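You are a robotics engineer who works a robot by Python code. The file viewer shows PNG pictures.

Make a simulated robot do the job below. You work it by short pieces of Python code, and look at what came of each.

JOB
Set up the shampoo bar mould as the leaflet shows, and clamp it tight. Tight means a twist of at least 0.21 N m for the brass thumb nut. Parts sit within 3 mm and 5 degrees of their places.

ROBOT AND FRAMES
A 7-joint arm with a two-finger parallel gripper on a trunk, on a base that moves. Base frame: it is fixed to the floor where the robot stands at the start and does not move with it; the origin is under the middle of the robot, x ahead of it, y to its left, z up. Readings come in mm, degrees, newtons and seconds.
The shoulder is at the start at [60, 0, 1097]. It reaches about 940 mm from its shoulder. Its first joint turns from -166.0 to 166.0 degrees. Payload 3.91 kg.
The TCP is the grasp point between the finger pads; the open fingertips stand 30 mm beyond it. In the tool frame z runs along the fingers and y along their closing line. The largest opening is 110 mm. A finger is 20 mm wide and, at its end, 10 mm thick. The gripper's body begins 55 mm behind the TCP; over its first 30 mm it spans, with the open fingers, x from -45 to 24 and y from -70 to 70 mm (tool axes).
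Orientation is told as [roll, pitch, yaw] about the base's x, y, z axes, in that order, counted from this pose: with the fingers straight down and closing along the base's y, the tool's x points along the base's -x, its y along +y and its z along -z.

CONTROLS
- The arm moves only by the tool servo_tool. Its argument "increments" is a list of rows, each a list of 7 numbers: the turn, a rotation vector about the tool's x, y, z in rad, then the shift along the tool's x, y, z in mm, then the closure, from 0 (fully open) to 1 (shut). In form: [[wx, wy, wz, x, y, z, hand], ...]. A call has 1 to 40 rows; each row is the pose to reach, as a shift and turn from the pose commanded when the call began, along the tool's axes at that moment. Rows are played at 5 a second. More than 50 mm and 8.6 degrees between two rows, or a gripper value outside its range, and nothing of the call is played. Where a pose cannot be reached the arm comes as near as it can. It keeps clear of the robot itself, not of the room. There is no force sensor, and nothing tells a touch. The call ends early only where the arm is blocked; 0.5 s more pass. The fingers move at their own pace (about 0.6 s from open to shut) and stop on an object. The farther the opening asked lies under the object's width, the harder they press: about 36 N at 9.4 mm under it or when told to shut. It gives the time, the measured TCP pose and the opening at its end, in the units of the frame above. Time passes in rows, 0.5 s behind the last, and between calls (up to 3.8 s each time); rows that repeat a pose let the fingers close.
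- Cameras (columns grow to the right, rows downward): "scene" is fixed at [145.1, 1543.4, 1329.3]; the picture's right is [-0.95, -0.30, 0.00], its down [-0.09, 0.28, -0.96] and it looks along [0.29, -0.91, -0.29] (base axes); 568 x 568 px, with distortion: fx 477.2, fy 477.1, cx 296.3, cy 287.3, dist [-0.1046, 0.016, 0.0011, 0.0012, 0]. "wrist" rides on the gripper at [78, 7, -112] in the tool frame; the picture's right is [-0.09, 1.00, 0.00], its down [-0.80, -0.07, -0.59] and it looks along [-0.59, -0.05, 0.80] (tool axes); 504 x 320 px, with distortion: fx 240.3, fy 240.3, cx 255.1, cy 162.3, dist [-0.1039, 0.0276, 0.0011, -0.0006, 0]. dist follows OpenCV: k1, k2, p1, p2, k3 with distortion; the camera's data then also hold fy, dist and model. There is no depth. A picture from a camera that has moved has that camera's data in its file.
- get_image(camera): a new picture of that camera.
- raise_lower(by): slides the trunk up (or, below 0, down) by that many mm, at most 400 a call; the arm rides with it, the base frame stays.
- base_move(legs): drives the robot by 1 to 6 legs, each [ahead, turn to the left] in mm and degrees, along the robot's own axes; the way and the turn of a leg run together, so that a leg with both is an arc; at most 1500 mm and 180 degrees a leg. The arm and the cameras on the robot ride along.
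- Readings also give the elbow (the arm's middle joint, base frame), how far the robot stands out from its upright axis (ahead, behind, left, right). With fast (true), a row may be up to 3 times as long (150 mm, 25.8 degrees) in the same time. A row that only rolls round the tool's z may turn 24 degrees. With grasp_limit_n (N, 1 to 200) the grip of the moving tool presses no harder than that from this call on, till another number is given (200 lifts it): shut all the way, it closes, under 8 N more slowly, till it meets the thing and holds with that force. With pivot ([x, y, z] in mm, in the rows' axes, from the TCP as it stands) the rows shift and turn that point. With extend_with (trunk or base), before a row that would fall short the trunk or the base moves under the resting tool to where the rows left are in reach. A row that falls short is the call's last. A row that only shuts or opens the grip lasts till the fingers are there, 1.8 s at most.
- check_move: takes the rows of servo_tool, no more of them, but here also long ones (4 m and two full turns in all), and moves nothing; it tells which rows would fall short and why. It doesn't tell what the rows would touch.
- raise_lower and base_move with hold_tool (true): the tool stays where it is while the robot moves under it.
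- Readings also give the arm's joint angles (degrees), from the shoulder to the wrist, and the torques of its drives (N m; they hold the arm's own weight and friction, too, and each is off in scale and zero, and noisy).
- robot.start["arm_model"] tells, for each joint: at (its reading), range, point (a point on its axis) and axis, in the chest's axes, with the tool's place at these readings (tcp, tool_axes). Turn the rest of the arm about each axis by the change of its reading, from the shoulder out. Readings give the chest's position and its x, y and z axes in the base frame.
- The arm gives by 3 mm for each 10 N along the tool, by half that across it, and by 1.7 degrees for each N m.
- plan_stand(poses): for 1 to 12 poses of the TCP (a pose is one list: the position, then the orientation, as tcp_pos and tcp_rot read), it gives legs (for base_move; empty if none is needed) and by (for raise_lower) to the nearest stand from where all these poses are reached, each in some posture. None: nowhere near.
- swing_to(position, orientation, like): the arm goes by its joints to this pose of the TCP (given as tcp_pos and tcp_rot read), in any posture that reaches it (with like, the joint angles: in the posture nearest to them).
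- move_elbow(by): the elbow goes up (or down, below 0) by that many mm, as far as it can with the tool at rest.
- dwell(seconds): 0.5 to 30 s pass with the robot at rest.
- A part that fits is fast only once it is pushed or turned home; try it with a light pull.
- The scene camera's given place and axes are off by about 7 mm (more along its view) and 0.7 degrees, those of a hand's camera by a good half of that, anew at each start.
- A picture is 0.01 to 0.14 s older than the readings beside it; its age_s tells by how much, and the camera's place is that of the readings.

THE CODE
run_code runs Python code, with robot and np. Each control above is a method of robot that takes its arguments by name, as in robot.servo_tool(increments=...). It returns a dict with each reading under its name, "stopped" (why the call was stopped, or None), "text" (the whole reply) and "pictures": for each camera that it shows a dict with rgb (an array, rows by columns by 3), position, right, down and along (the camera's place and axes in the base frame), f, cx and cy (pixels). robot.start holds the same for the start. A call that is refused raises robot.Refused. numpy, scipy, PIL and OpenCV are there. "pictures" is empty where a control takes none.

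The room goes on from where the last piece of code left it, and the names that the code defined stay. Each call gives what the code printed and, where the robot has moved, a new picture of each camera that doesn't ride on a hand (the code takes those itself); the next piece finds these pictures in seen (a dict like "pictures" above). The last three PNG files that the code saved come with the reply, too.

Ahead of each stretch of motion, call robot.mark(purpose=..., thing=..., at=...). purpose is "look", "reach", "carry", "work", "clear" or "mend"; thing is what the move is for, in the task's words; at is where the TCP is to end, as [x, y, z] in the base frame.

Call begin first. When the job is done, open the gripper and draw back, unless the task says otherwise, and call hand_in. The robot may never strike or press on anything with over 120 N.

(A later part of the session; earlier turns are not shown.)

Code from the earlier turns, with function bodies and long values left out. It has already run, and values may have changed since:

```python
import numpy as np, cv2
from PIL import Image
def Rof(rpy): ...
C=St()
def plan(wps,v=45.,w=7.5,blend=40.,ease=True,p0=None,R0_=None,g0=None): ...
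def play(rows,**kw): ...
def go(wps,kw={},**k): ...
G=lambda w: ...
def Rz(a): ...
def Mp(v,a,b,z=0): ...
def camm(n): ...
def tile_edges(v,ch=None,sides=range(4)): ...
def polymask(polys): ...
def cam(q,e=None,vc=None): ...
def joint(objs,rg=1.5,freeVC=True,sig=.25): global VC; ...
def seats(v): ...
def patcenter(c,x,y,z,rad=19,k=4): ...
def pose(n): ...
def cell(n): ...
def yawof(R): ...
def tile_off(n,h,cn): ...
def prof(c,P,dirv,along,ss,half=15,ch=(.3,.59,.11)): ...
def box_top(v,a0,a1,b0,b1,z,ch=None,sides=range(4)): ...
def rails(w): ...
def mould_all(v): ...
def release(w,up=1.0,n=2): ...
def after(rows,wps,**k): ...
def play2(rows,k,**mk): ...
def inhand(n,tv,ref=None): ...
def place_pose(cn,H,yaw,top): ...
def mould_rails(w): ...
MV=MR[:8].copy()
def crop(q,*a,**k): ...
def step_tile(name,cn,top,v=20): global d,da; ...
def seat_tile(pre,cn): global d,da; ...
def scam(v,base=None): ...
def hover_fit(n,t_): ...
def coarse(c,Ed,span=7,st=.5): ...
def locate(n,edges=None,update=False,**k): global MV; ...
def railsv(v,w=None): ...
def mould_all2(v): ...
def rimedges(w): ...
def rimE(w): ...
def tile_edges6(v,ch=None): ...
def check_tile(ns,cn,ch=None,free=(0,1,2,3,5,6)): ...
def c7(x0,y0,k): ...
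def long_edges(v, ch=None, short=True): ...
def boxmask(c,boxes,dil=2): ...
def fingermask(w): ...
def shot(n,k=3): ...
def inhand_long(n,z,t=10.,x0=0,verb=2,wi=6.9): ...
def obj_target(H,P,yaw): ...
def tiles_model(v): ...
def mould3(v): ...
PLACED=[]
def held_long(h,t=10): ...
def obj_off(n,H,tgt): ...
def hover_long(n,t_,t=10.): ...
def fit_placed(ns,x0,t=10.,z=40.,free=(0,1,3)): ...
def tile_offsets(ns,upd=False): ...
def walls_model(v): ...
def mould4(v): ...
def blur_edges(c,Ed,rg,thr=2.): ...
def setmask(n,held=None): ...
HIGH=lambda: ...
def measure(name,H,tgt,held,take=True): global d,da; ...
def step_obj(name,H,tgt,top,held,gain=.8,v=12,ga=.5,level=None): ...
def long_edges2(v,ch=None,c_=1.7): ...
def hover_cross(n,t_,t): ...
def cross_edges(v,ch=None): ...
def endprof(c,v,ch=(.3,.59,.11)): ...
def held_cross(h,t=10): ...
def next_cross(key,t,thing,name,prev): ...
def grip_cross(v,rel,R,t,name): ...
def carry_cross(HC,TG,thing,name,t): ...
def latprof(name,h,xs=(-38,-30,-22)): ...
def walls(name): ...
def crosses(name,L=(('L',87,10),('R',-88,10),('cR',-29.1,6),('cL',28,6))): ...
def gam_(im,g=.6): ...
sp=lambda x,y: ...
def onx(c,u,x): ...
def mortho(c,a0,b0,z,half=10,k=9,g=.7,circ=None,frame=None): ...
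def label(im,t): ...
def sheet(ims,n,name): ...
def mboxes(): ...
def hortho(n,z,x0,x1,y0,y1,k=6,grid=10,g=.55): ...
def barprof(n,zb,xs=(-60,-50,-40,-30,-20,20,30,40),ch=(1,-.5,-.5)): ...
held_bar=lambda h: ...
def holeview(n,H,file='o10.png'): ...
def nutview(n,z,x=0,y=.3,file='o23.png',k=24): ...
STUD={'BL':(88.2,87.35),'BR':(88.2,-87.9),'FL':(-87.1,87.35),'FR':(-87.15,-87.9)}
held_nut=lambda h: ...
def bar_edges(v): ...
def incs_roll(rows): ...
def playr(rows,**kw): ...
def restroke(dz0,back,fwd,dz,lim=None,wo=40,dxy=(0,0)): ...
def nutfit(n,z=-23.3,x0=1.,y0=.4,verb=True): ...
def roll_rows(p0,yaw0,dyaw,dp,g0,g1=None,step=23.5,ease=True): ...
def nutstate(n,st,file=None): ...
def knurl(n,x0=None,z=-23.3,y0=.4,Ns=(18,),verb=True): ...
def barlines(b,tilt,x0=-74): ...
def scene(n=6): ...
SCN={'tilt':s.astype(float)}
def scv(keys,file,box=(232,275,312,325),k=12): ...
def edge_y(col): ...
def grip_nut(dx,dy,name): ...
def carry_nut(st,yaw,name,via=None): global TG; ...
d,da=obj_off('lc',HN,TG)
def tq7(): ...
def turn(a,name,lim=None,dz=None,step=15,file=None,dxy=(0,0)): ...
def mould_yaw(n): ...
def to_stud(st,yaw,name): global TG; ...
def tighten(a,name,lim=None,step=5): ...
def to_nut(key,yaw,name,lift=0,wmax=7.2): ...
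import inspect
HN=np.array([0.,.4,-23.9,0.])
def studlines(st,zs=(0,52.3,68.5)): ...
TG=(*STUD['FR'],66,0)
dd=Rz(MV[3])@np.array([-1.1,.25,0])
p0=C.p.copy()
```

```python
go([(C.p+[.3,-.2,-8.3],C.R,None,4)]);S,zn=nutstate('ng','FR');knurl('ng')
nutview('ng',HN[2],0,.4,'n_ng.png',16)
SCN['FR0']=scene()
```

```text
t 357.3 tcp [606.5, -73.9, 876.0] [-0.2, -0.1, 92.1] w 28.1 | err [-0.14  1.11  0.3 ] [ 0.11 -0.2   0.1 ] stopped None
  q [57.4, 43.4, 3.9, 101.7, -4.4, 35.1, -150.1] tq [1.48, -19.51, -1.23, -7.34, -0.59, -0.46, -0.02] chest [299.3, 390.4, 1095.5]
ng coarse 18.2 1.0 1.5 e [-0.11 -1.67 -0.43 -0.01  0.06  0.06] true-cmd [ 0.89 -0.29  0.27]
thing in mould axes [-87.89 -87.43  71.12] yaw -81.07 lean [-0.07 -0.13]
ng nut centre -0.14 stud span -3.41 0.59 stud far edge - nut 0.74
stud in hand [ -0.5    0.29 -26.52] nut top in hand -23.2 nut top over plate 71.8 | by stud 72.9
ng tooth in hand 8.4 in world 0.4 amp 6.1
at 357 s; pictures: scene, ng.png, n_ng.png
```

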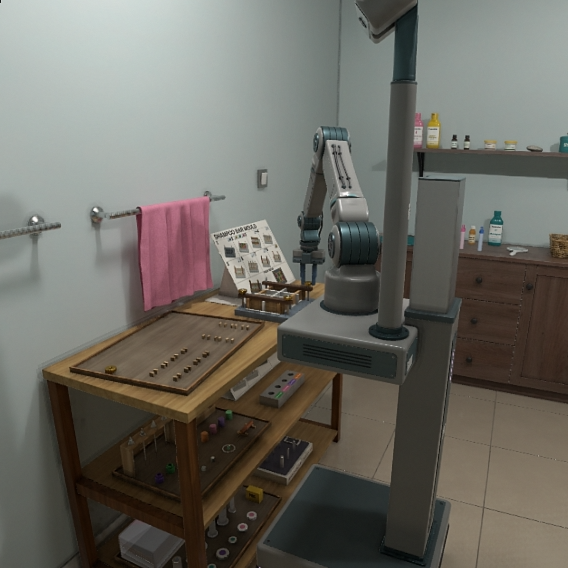

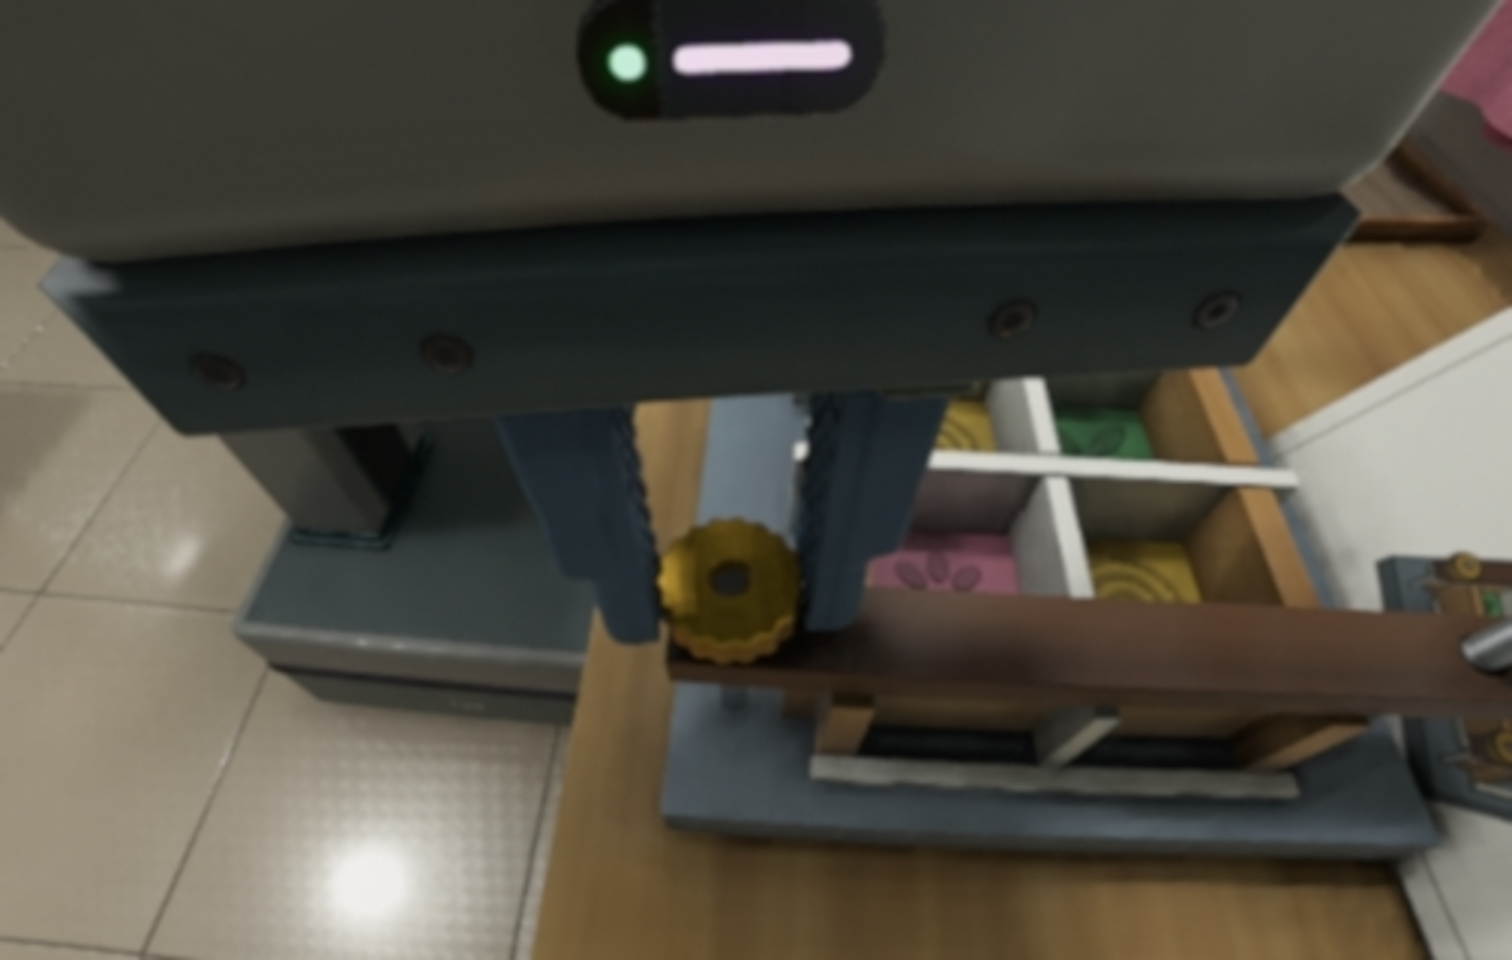

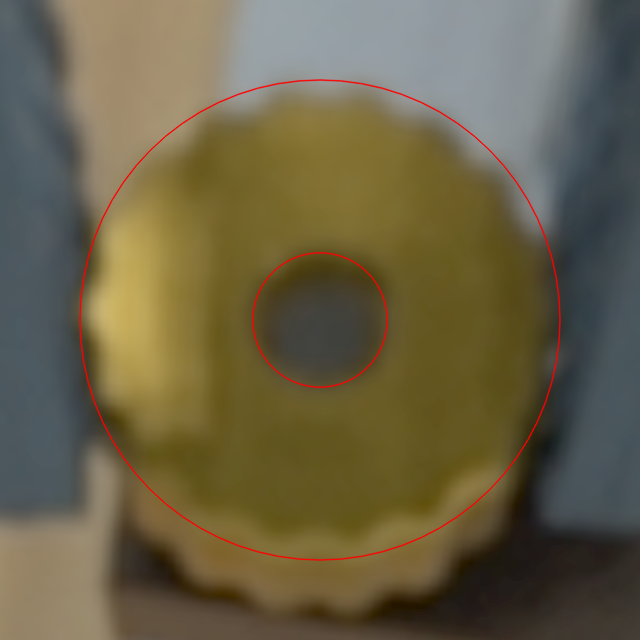

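```python
robot.mark(purpose='work',thing='brass thumb nut',at=(C.p-[0,0,6]).tolist())
rows=roll_rows(C.p,C.yaw,-360,[0,0,-2.0],1.)
rows=[(p-[0,0,min(1.,(i+1)/3)*1.0],R,g) for i,(p,R,g) in enumerate(rows)]
playr(rows,grasp_limit_n=12);C.yaw-=360
S,zn=nutstate('nh','FR');knurl('nh');nutview('nh',HN[2],0,.4,'n_nh.png',16)
```

```text
t 361.0 tcp [606.8, -74.2, 874.0] [-0.1, 0.1, 91.9] w 28.5 | err [0.16 0.81 1.3 ] [-0.1 -0.1 -0.1] stopped None
  q [11.4, 68.3, -66.3, 101.7, 71.6, 64.0, 156.9] tq [1.46, -17.76, -7.77, -2.8, -0.11, -0.52, -0.05] chest [299.0, 390.0, 1095.7]
nh coarse 17.1 1.5 1.0 e [-0.28 -1.26 -0.69 -0.    0.08  0.02] true-cmd [ 1.06 -0.28  1.4 ]
thing in mould axes [-87.7  -87.46  69.25] yaw -81.26 lean [-0.11  0.01]
nh nut centre -0.09 stud span -3.04 2.85 stud far edge - nut 2.94
stud in hand [ -0.44   0.46 -24.65] nut top in hand -23.2 nut top over plate 69.9 | by stud 68.8
nh tooth in hand 8.7 in world 0.6 amp 5.7
at 361 s; pictures: scene, nh.png, n_nh.png
```

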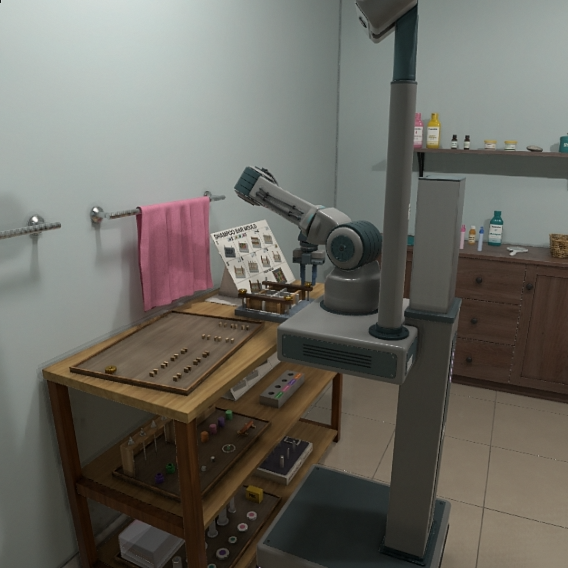

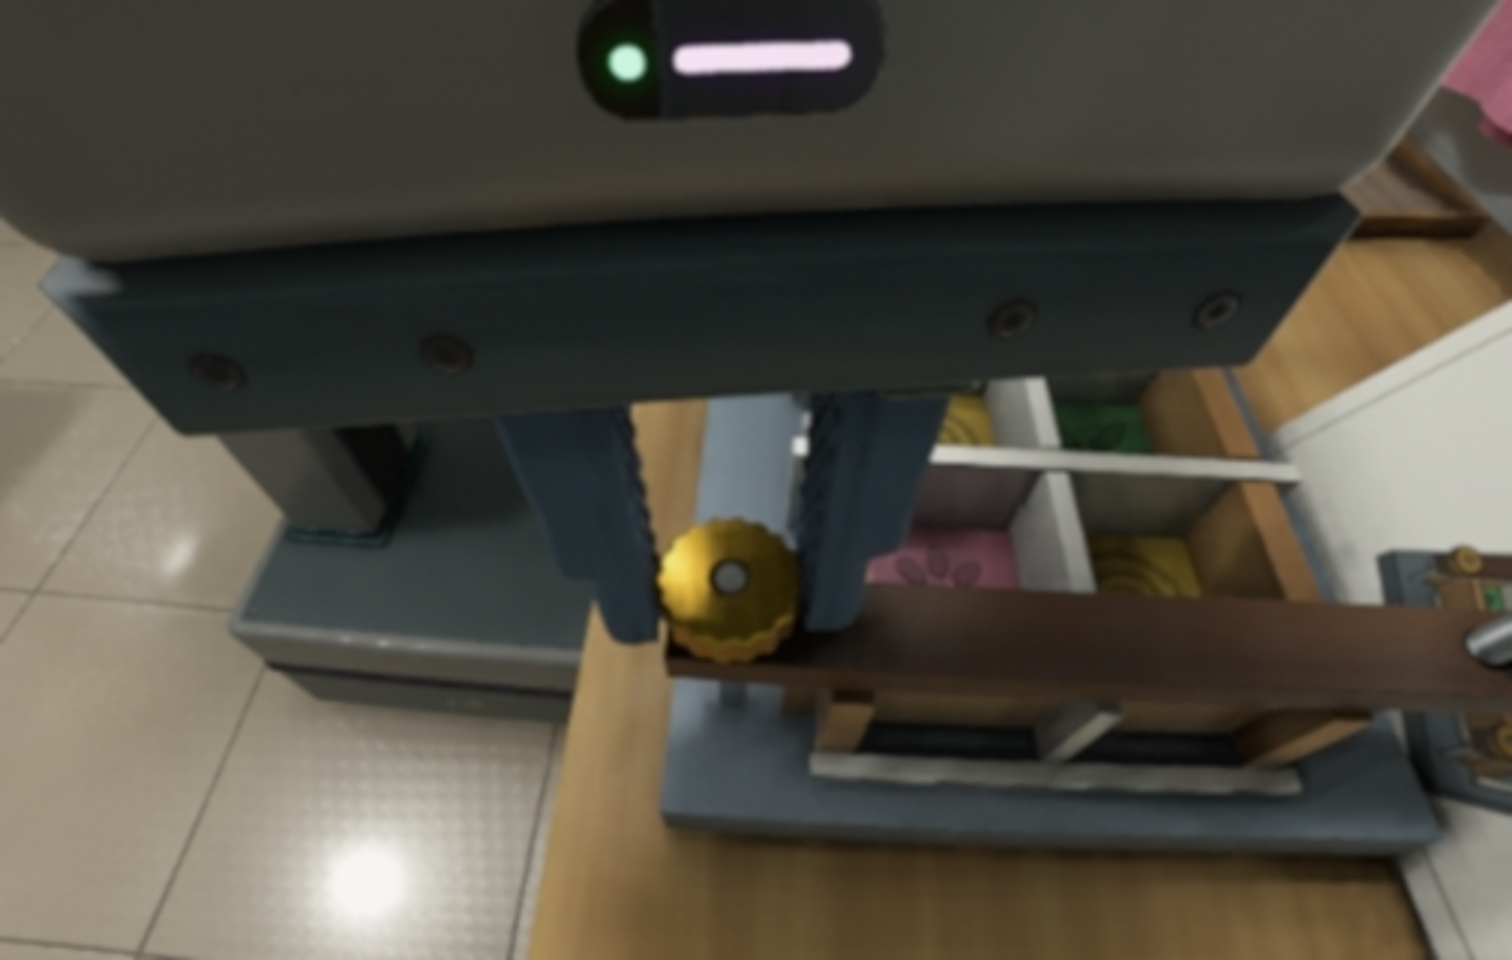

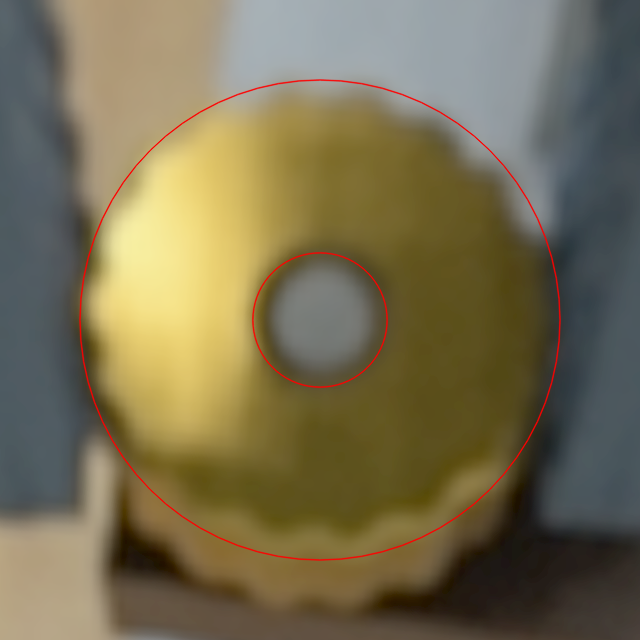

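```python
def stroke_rows(dz0,back,fwd,dz,wo=40,dxy=(0,0)):
    p0=C.p+[dxy[0],dxy[1],dz0];y0=C.yaw
    rows=[(C.p+[0,0,max(dz0,0)],C.R,C.g)]*(dz0>1.2)
    rows+=[((rows[-1][0] if rows else C.p),C.R,G(wo))]
    rows+=roll_rows(rows[-1][0],y0,back,p0-rows[-1][0],G(wo),step=23.5)
    R1=rows[-1][1];rows+=[(p0,R1,1.)]*2
    if fwd: rows+=roll_rows(p0,y0+back,-fwd,[0,0,dz],1.,step=23.5)
    return rows
rows=stroke_rows(1.2,390,390,-1.35);t_=robot.check_move(increments=incs_roll(rows))['text'];print(len(rows),t_)
if 'every row' in t_:
    restroke(1.2,390,390,-1.35,12)
    S,zn=nutstate('ni','FR');knurl('ni');nutview('ni',HN[2],0,.4,'n_ni.png',16)
```

```text
39 every row is in reach
39 rows
t 371.0 tcp [606.2, -75.0, 872.3] [0.0, 0.1, 91.9] w 28.6 | err [-0.44  0.01 -0.25] [-0.1 -0.  -0.1] stopped None
  q [13.3, 65.1, -62.0, 101.6, 67.9, 59.9, 158.5] tq [0.13, -20.5, -8.49, -4.85, 0.12, -0.03, -0.18] chest [298.1, 390.7, 1097.2]
ni coarse 16.1 0.5 0.5 e [ 0.7  -0.92 -0.45 -0.02  0.07  0.03] true-cmd [ 1.47 -0.71 -0.32]
thing in mould axes [-87.28 -87.85  67.38] yaw -81.21 lean [-0.03  0.05]
ni nut centre 0.65 stud span -2.37 4.12 stud far edge - nut 3.47
stud in hand [  0.01   0.82 -22.78] nut top in hand -22.7 nut top over plate 68.6 | by stud 67.8
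ni tooth in hand -2.2 in world 9.8 amp 3.5
at 371 s; pictures: scene, ni.png, n_ni.png
```

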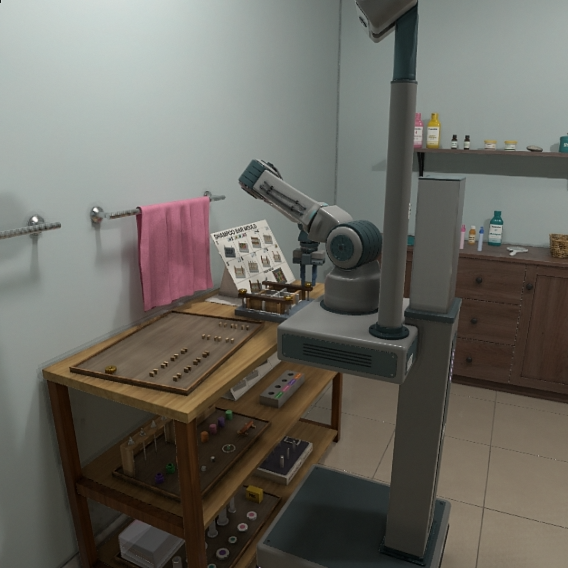

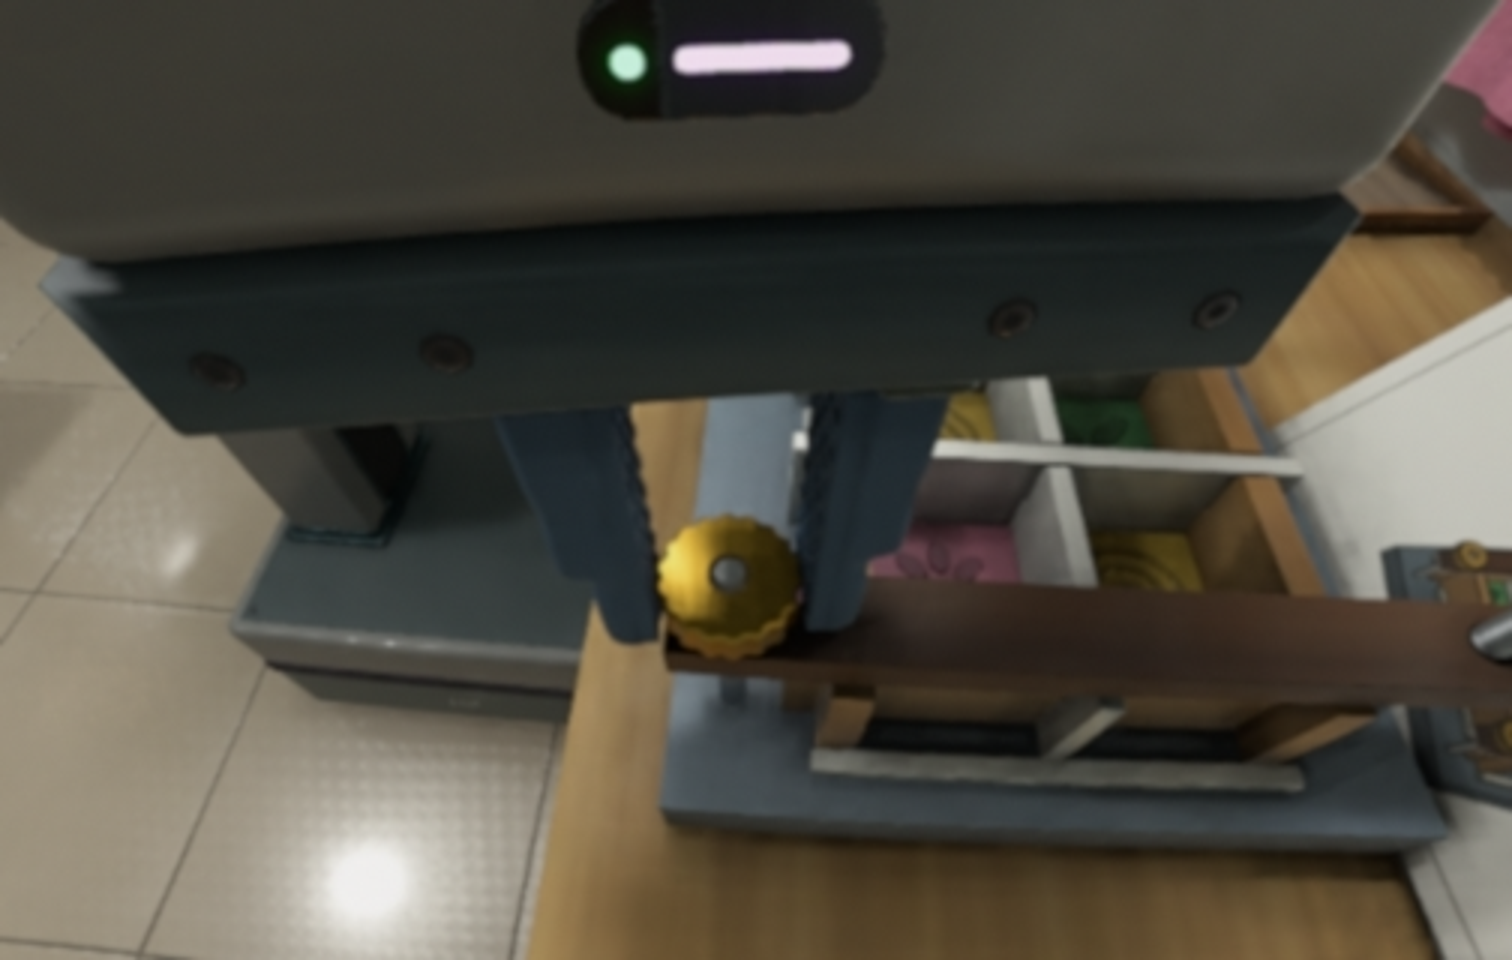

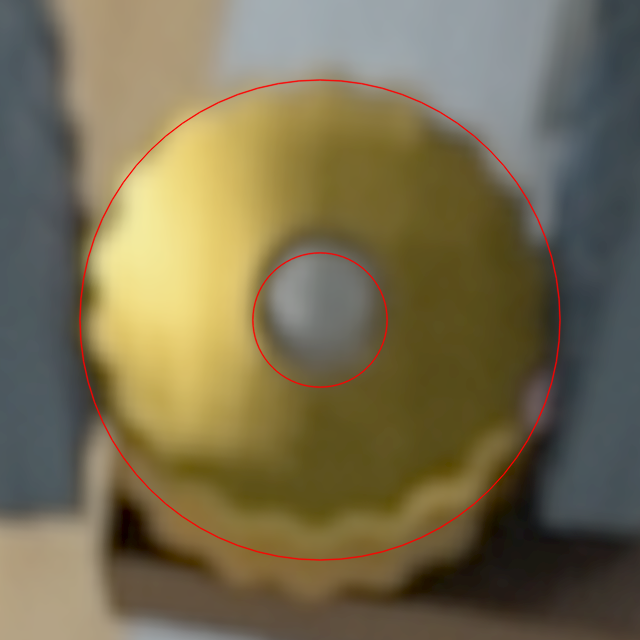

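```python
restroke(0.3,390,390,-1.35,12)
S,zn=nutstate('nj','FR');knurl('nj');nutview('nj',HN[2],0,.4,'n_nj.png',16)
SCN['FR2']=scene()
crop('nj',600,380,1512,900,4,'m_nj.png',[e[:2] for e in mould4(MV)][:0]+studlines('BR'),gam=.6)
```

```text
39 rows
t 380.7 tcp [605.9, -75.0, 872.8] [-0.1, 0.1, 92.1] w 28.6 | err [-0.74  0.01  1.3 ] [-0.1 -0.1  0.1] stopped None
  q [14.2, 63.3, -59.9, 101.7, 65.8, 58.0, 159.2] tq [-0.47, -19.3, -6.56, -4.57, -0.04, 0.16, -0.19] chest [299.7, 390.8, 1095.6]
nj coarse 16.4 0.0 1.0 e [ 0.79 -1.27 -0.55  0.    0.06  0.04] true-cmd [ 1.23 -1.03  1.11]
thing in mould axes [-87.45 -88.2   67.76] yaw -80.95 lean [-0.11  0.06]
nj nut centre -0.25 stud span -3.59 4.11 stud far edge - nut 4.36
stud in hand [  0.33   0.6  -23.16] nut top in hand -24.9 nut top over plate 66.7 | by stud 66.2
nj tooth in hand 8.7 in world 0.8 amp 3.9
at 381 s; pictures: scene, nj.png, n_nj.png, m_nj.png
```

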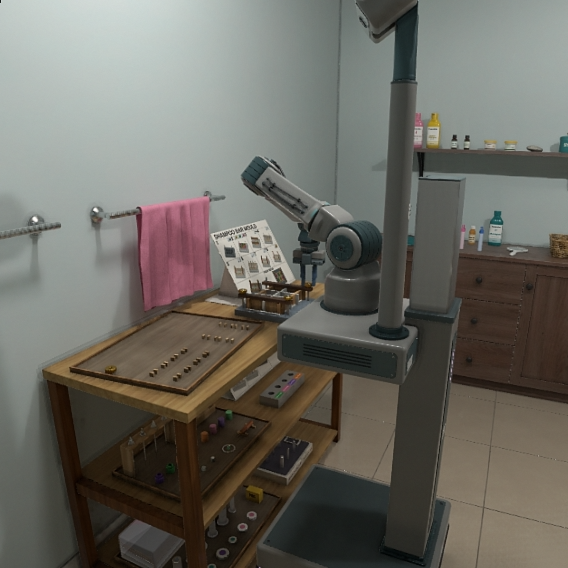

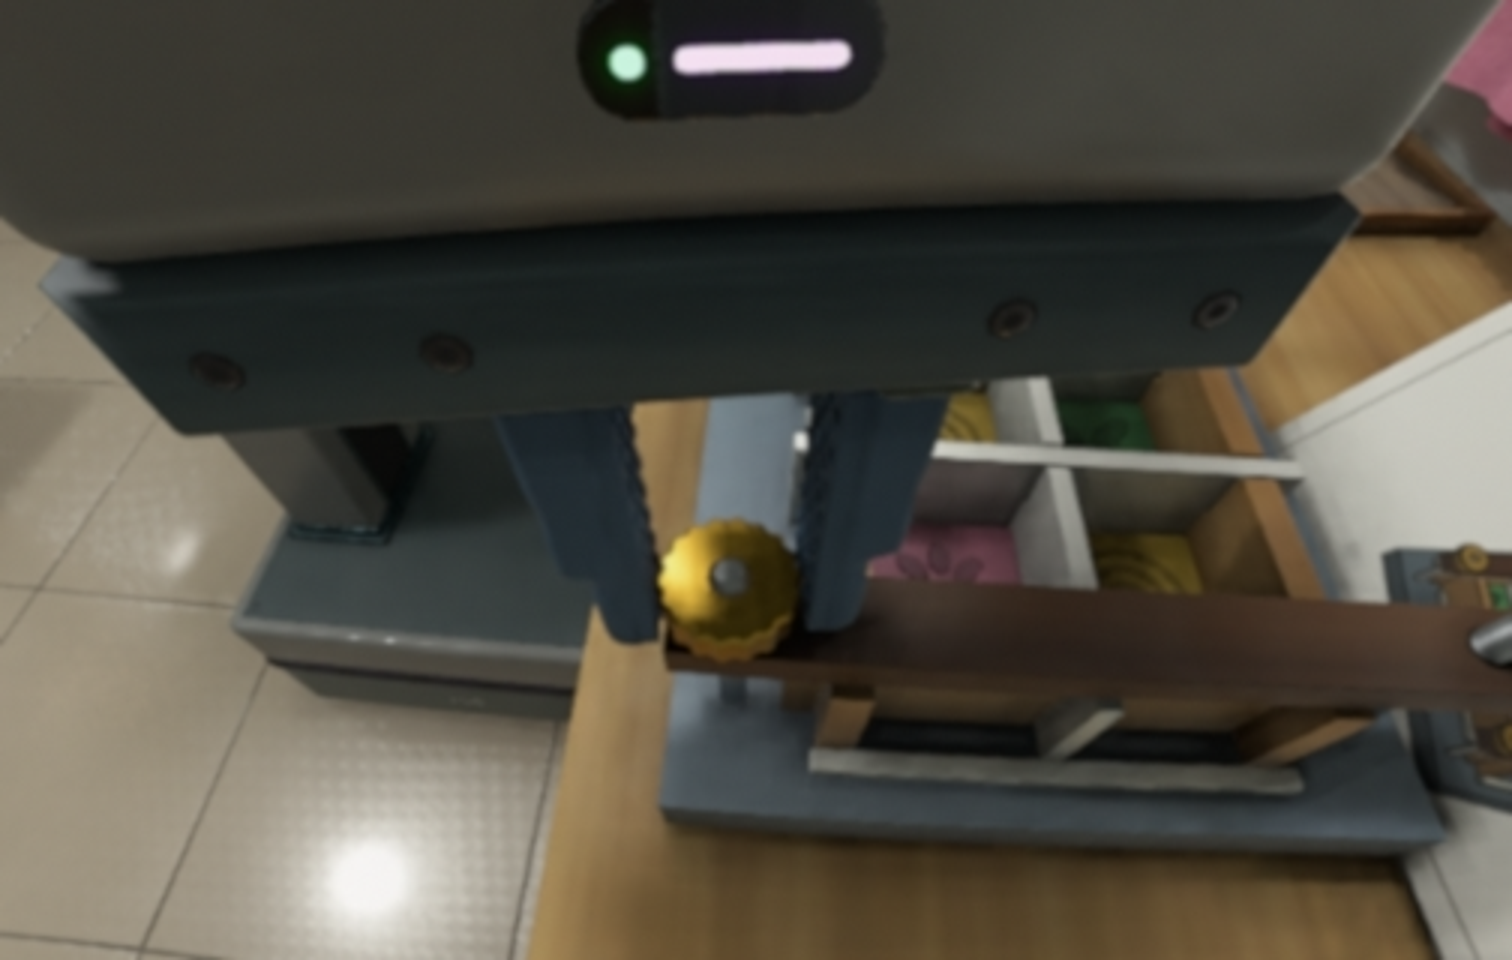

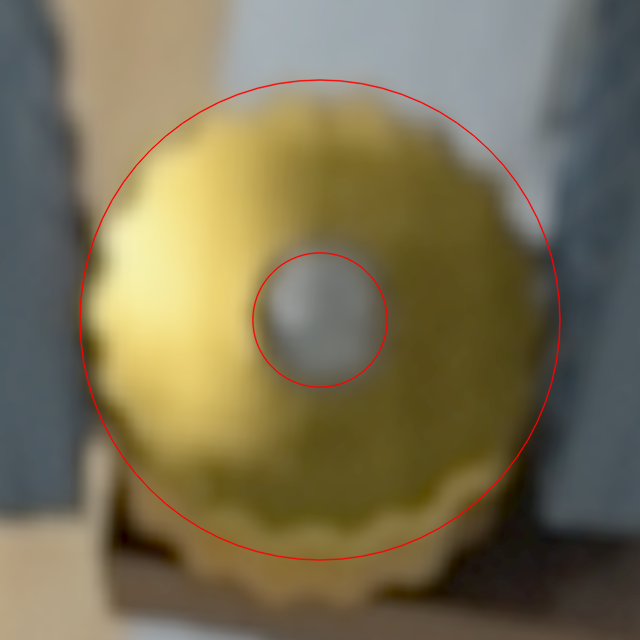

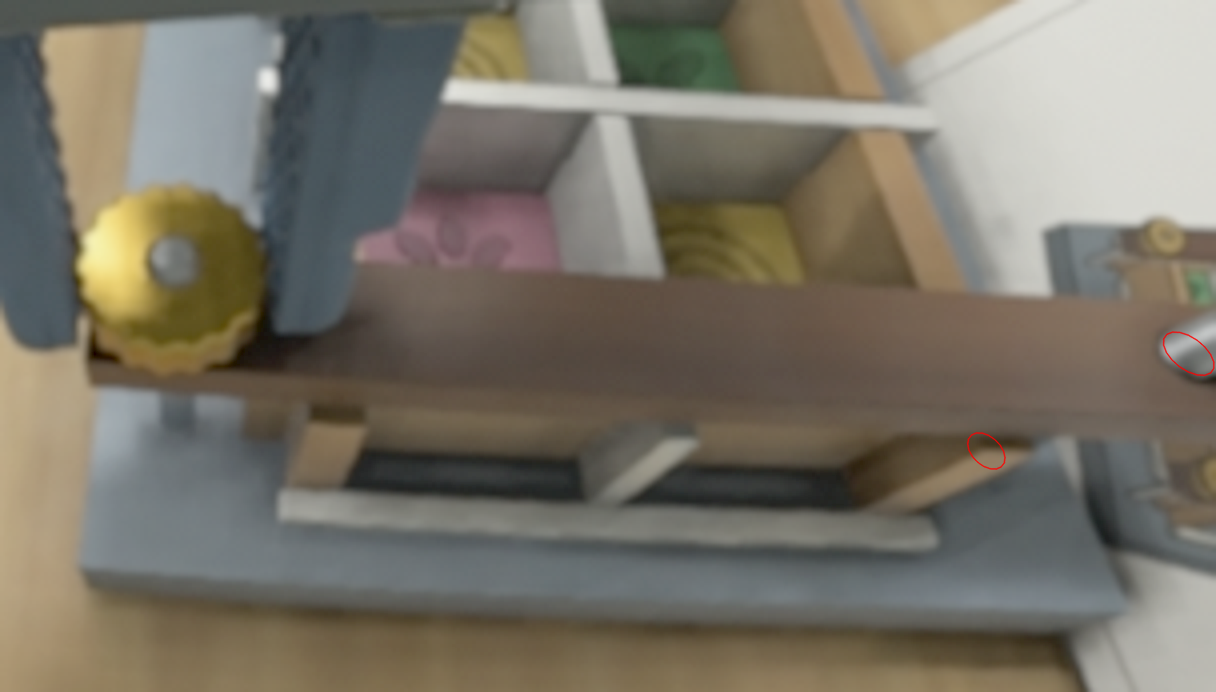

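```python
PLACED.append(((*STUD['FR'],59),(15,15,7)))
R,t=to_nut('d',-85,'oa',lift=1.5,wmax=7.8)
```

```text
30 rows, max turn 7.3
every row is in reach
t 387.2 tcp [936.5, 637.9, 821.5] [-0.1, 0.0, -84.8] w 42.0 | err [ 0.5 -0.1  1.5] [-0.01  0.1   0.2 ] stopped None
  q [-46.1, 65.2, -27.5, 72.0, 32.9, 50.6, 89.2] tq [0.5, -24.12, -3.77, -6.4, 0.02, -0.06, -0.09] chest [299.9, 391.1, 1095.1]
[935.7  638.02 821.42] [936. 638. 820.] -84.87636387167882
at 387 s; pictures: scene, oa.png, n_oa.png
```

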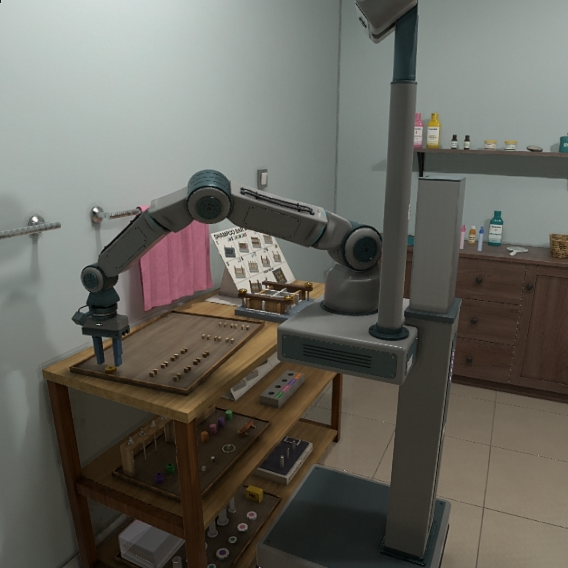

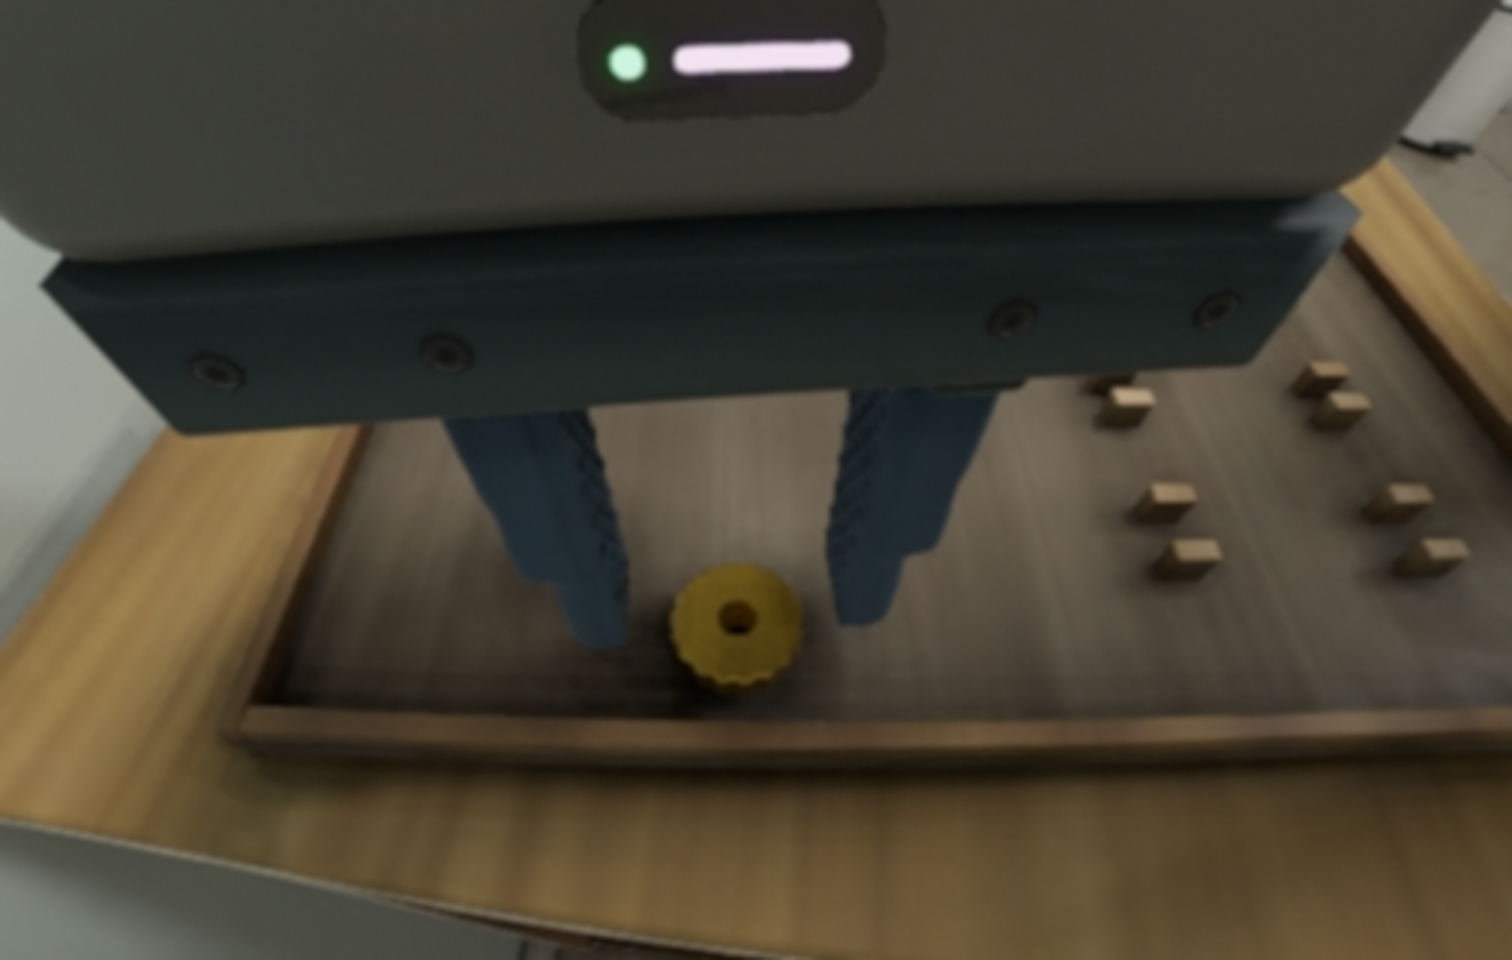

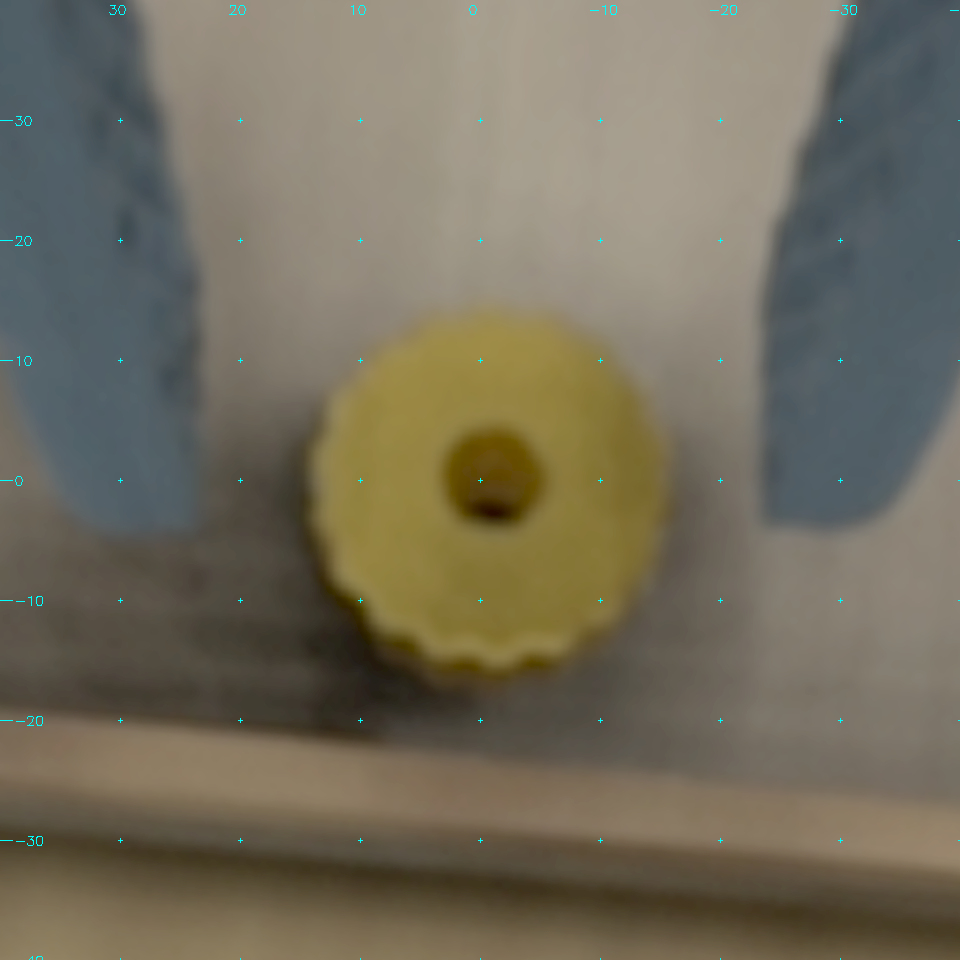

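```python
PREV='oa'
z=grip_nut(-0.2,-1.3,'ob');print(z)
```

```text
t 389.5 tcp [934.0, 638.8, 801.3] [-0.2, -0.1, -84.9] w 29.4 | err [-0.65  0.73  1.12] [-0.12  0.19  0.1 ] stopped None
  q [-45.9, 67.3, -26.8, 71.3, 33.3, 49.2, 89.3] tq [-0.05, -24.07, -3.99, -6.56, 0.0, -0.07, -0.12] chest [299.8, 391.1, 1095.1]
[933.48 639.94 801.18]
ob nut centre 1.79 stud span 9.44 9.25 stud far edge - nut 7.46
-22.881471418674778
at 390 s; pictures: scene, ob.png, n_ob.png
```

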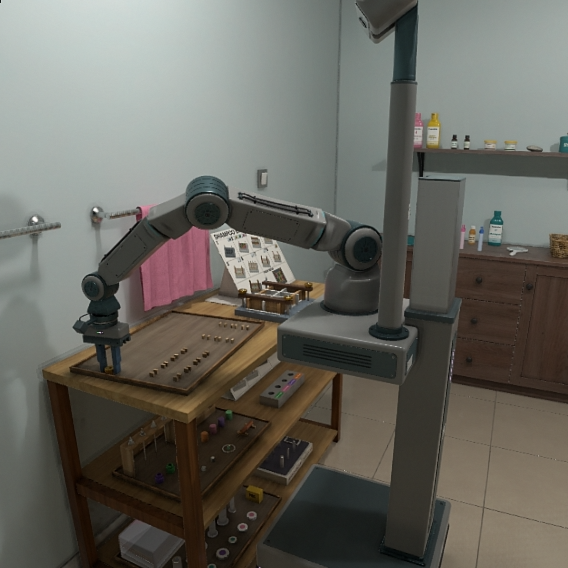

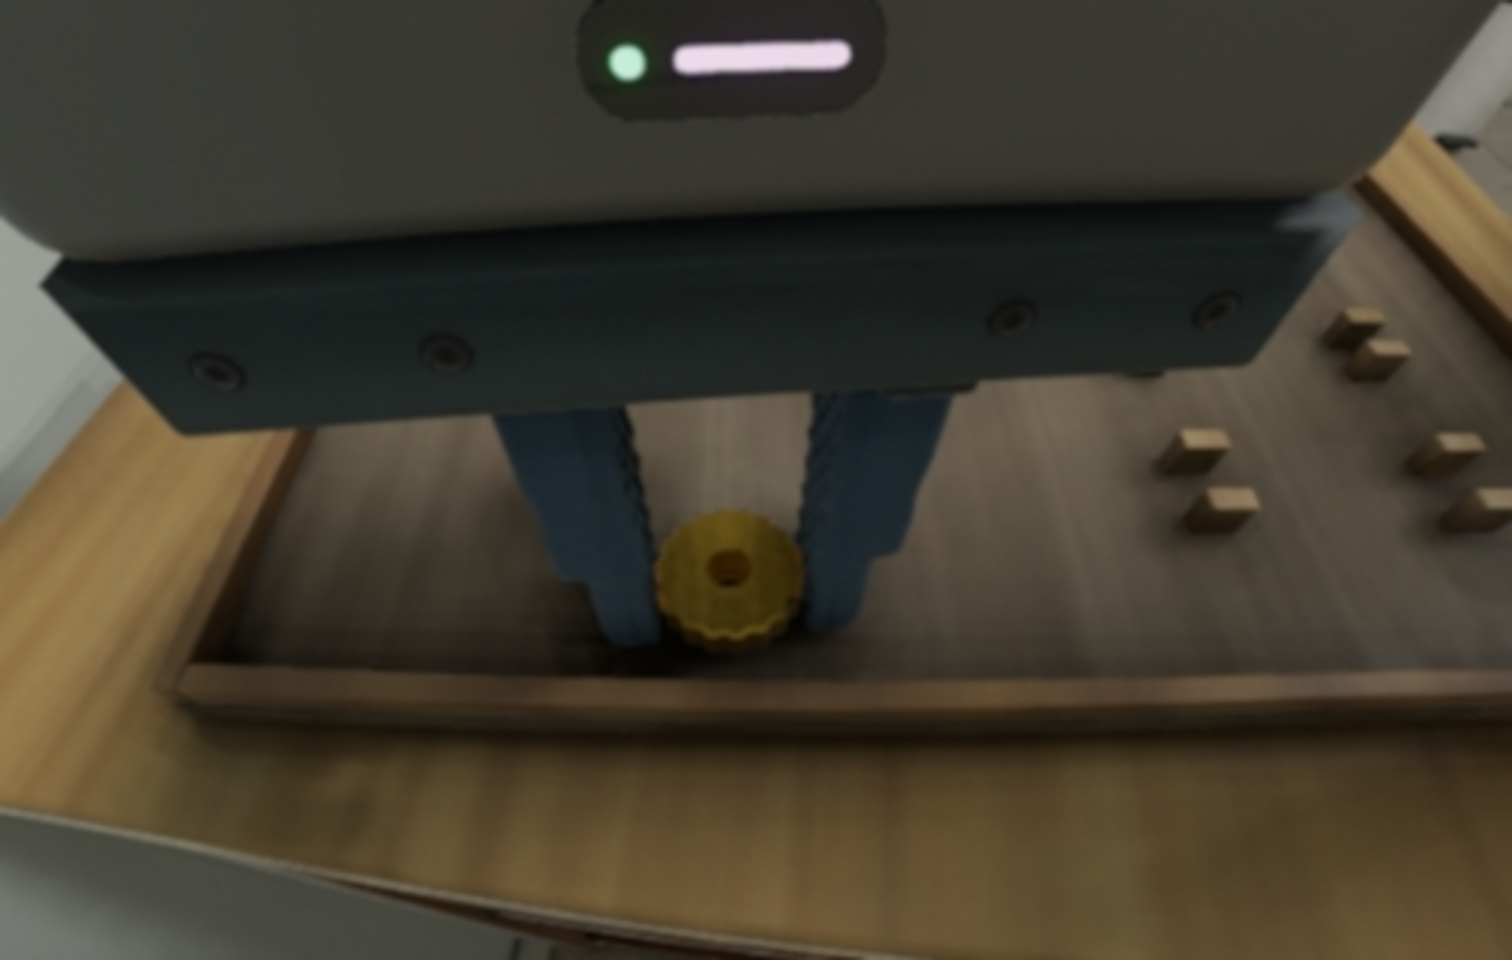

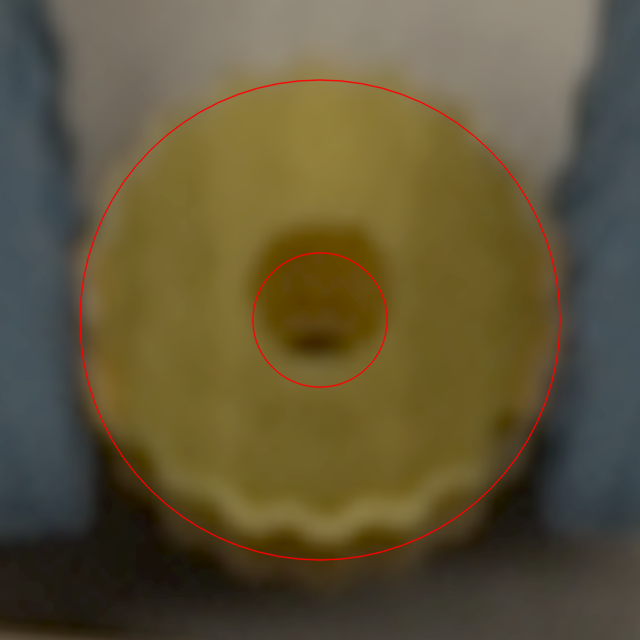

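```python
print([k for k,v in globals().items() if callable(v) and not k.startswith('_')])
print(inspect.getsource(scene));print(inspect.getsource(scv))
s=scene()
im=s['rgb'] if isinstance(s,dict) else s
Image.fromarray(np.uint8(np.clip(im,0,255))).crop((195,205,335,335)).resize((1120,1040),Image.BICUBIC).save('sc_leaf1.png')
```

```text
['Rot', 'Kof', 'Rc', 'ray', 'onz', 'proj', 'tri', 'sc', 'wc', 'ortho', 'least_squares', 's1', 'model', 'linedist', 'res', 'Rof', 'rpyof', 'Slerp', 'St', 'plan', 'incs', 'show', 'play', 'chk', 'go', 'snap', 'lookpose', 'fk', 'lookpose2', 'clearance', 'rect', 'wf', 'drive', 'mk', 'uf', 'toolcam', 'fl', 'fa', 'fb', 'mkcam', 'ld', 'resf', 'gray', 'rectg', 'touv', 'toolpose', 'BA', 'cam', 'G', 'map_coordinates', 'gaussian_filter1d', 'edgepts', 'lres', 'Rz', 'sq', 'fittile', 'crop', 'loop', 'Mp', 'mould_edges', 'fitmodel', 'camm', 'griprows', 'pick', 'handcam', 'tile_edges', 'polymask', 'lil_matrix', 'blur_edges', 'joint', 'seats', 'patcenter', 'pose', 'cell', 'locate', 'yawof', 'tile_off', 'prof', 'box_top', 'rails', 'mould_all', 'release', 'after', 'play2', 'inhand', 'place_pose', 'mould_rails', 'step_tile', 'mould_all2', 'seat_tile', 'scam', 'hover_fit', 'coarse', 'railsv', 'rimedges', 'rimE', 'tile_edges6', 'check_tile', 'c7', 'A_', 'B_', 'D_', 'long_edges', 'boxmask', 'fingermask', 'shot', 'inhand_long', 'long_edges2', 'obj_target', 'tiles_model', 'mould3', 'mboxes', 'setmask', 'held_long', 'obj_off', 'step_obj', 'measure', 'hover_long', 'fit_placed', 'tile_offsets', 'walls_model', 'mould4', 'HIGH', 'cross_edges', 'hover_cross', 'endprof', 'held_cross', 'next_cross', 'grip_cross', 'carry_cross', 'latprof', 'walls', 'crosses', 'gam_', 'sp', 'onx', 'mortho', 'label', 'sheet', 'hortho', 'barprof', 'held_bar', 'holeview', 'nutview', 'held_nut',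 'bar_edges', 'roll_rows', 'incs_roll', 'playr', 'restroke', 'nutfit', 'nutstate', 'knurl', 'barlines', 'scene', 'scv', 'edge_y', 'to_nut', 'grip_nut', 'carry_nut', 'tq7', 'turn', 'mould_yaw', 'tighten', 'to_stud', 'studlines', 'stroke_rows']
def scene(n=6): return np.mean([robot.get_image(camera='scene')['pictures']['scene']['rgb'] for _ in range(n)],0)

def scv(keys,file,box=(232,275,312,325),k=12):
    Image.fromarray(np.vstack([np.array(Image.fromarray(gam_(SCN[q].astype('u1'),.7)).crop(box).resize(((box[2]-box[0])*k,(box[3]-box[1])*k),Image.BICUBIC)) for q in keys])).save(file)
at 390 s; pictures: sc_leaf1.png
```

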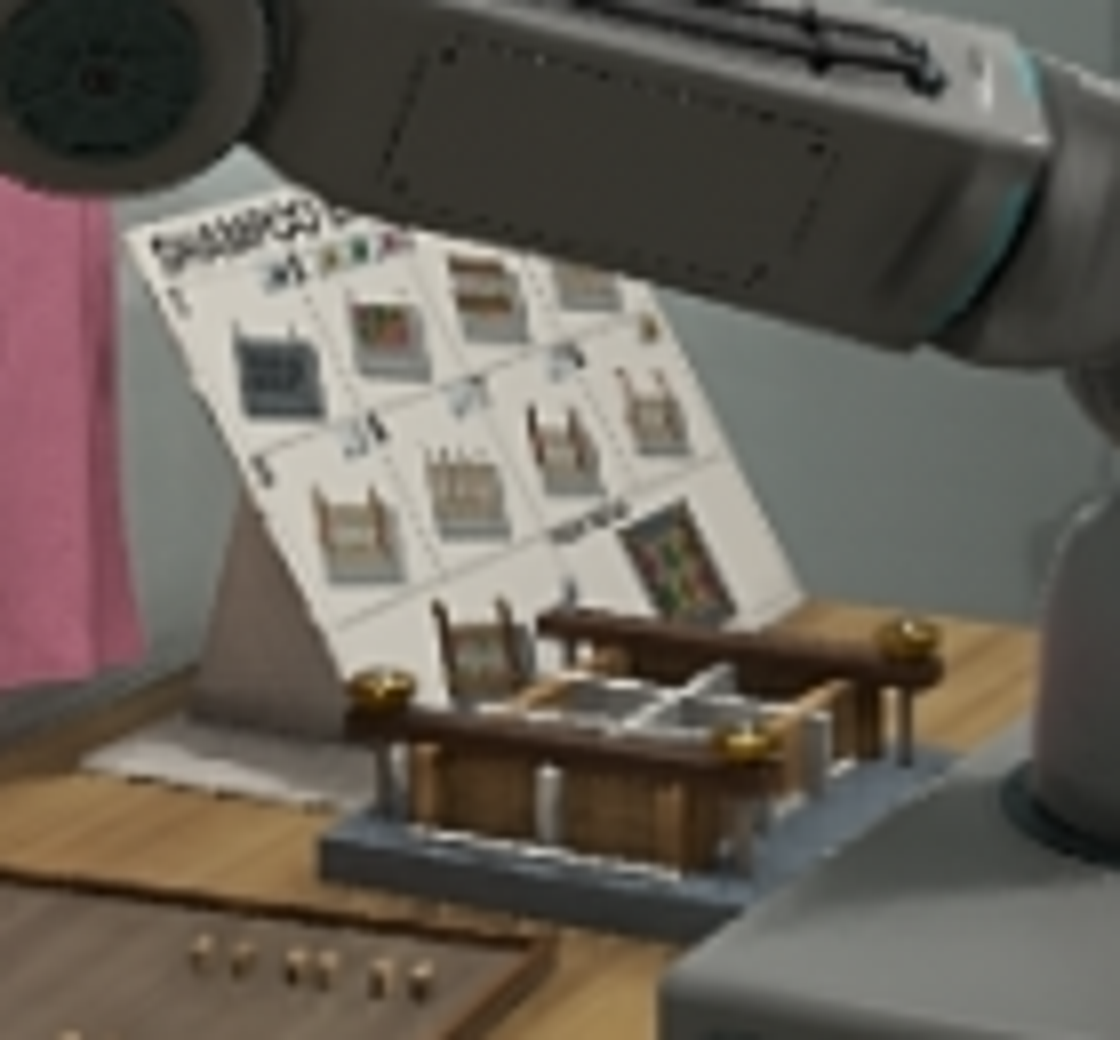

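```python
HN=np.array([1.5,.4,-22.9,0.]);st='BR';yaw=100
a_,b_=STUD[st];TG=(a_,b_,66,0)
p_,R=obj_target(HN,Mp(MV,a_,b_,90),yaw);p_+=[-.8,.6,0];print(p_)
u=(C.p-p_)[:2];u/=np.linalg.norm(u);dy=yaw-C.yaw
path=plan([(C.p+[0,0,22],None,None,22),(C.p+[-25*u[0],-25*u[1],70],None,None),([840,250,914],None,None,40),([p_[0]+60*u[0],p_[1]+60*u[1],914],None,None,36),([p_[0],p_[1],911],None,None,30),(p_,None,None,15)])
n=len(path);w=np.ones(n);w[0]=0;w[1]=.5;w[-1]=0;w[-2]=.5;f=np.cumsum(w)/w.sum()
rows=[(q[0],Rof([0,0,C.yaw+dy*s]),C.g) for q,s in zip(path,f)]
print(n,np.abs(np.diff(f)*dy).max(),max(np.linalg.norm(rows[i+1][0]-rows[i][0]) for i in range(n-1)))
t_=robot.check_move(increments=incs_roll(rows))['text'];print(t_)
if 'every row' in t_ and np.abs(np.diff(f)*dy).max()<8.4:
    robot.mark(purpose='carry',thing='brass thumb nut',at=(p_-[0,0,19]).tolist())
    playr(rows);C.yaw=yaw;measure('oc',HN,TG,held_nut(HN));print(d)
    crop('oc',0,380,1512,960,3,'m_oc.png',[e[:2] for e in mould4(MV)]+studlines('BR'),gam=.6)
    crop('oc',640,500,830,750,12,'s_oc.png',studlines('BR'),gam=.5);nutfit('oc',HN[2],.5)
```

```text
[781.8  -97.61 893.85]
25 8.409090909090922 39.03893773530261
every row is in reach
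at 390 s; pictures: scene
```

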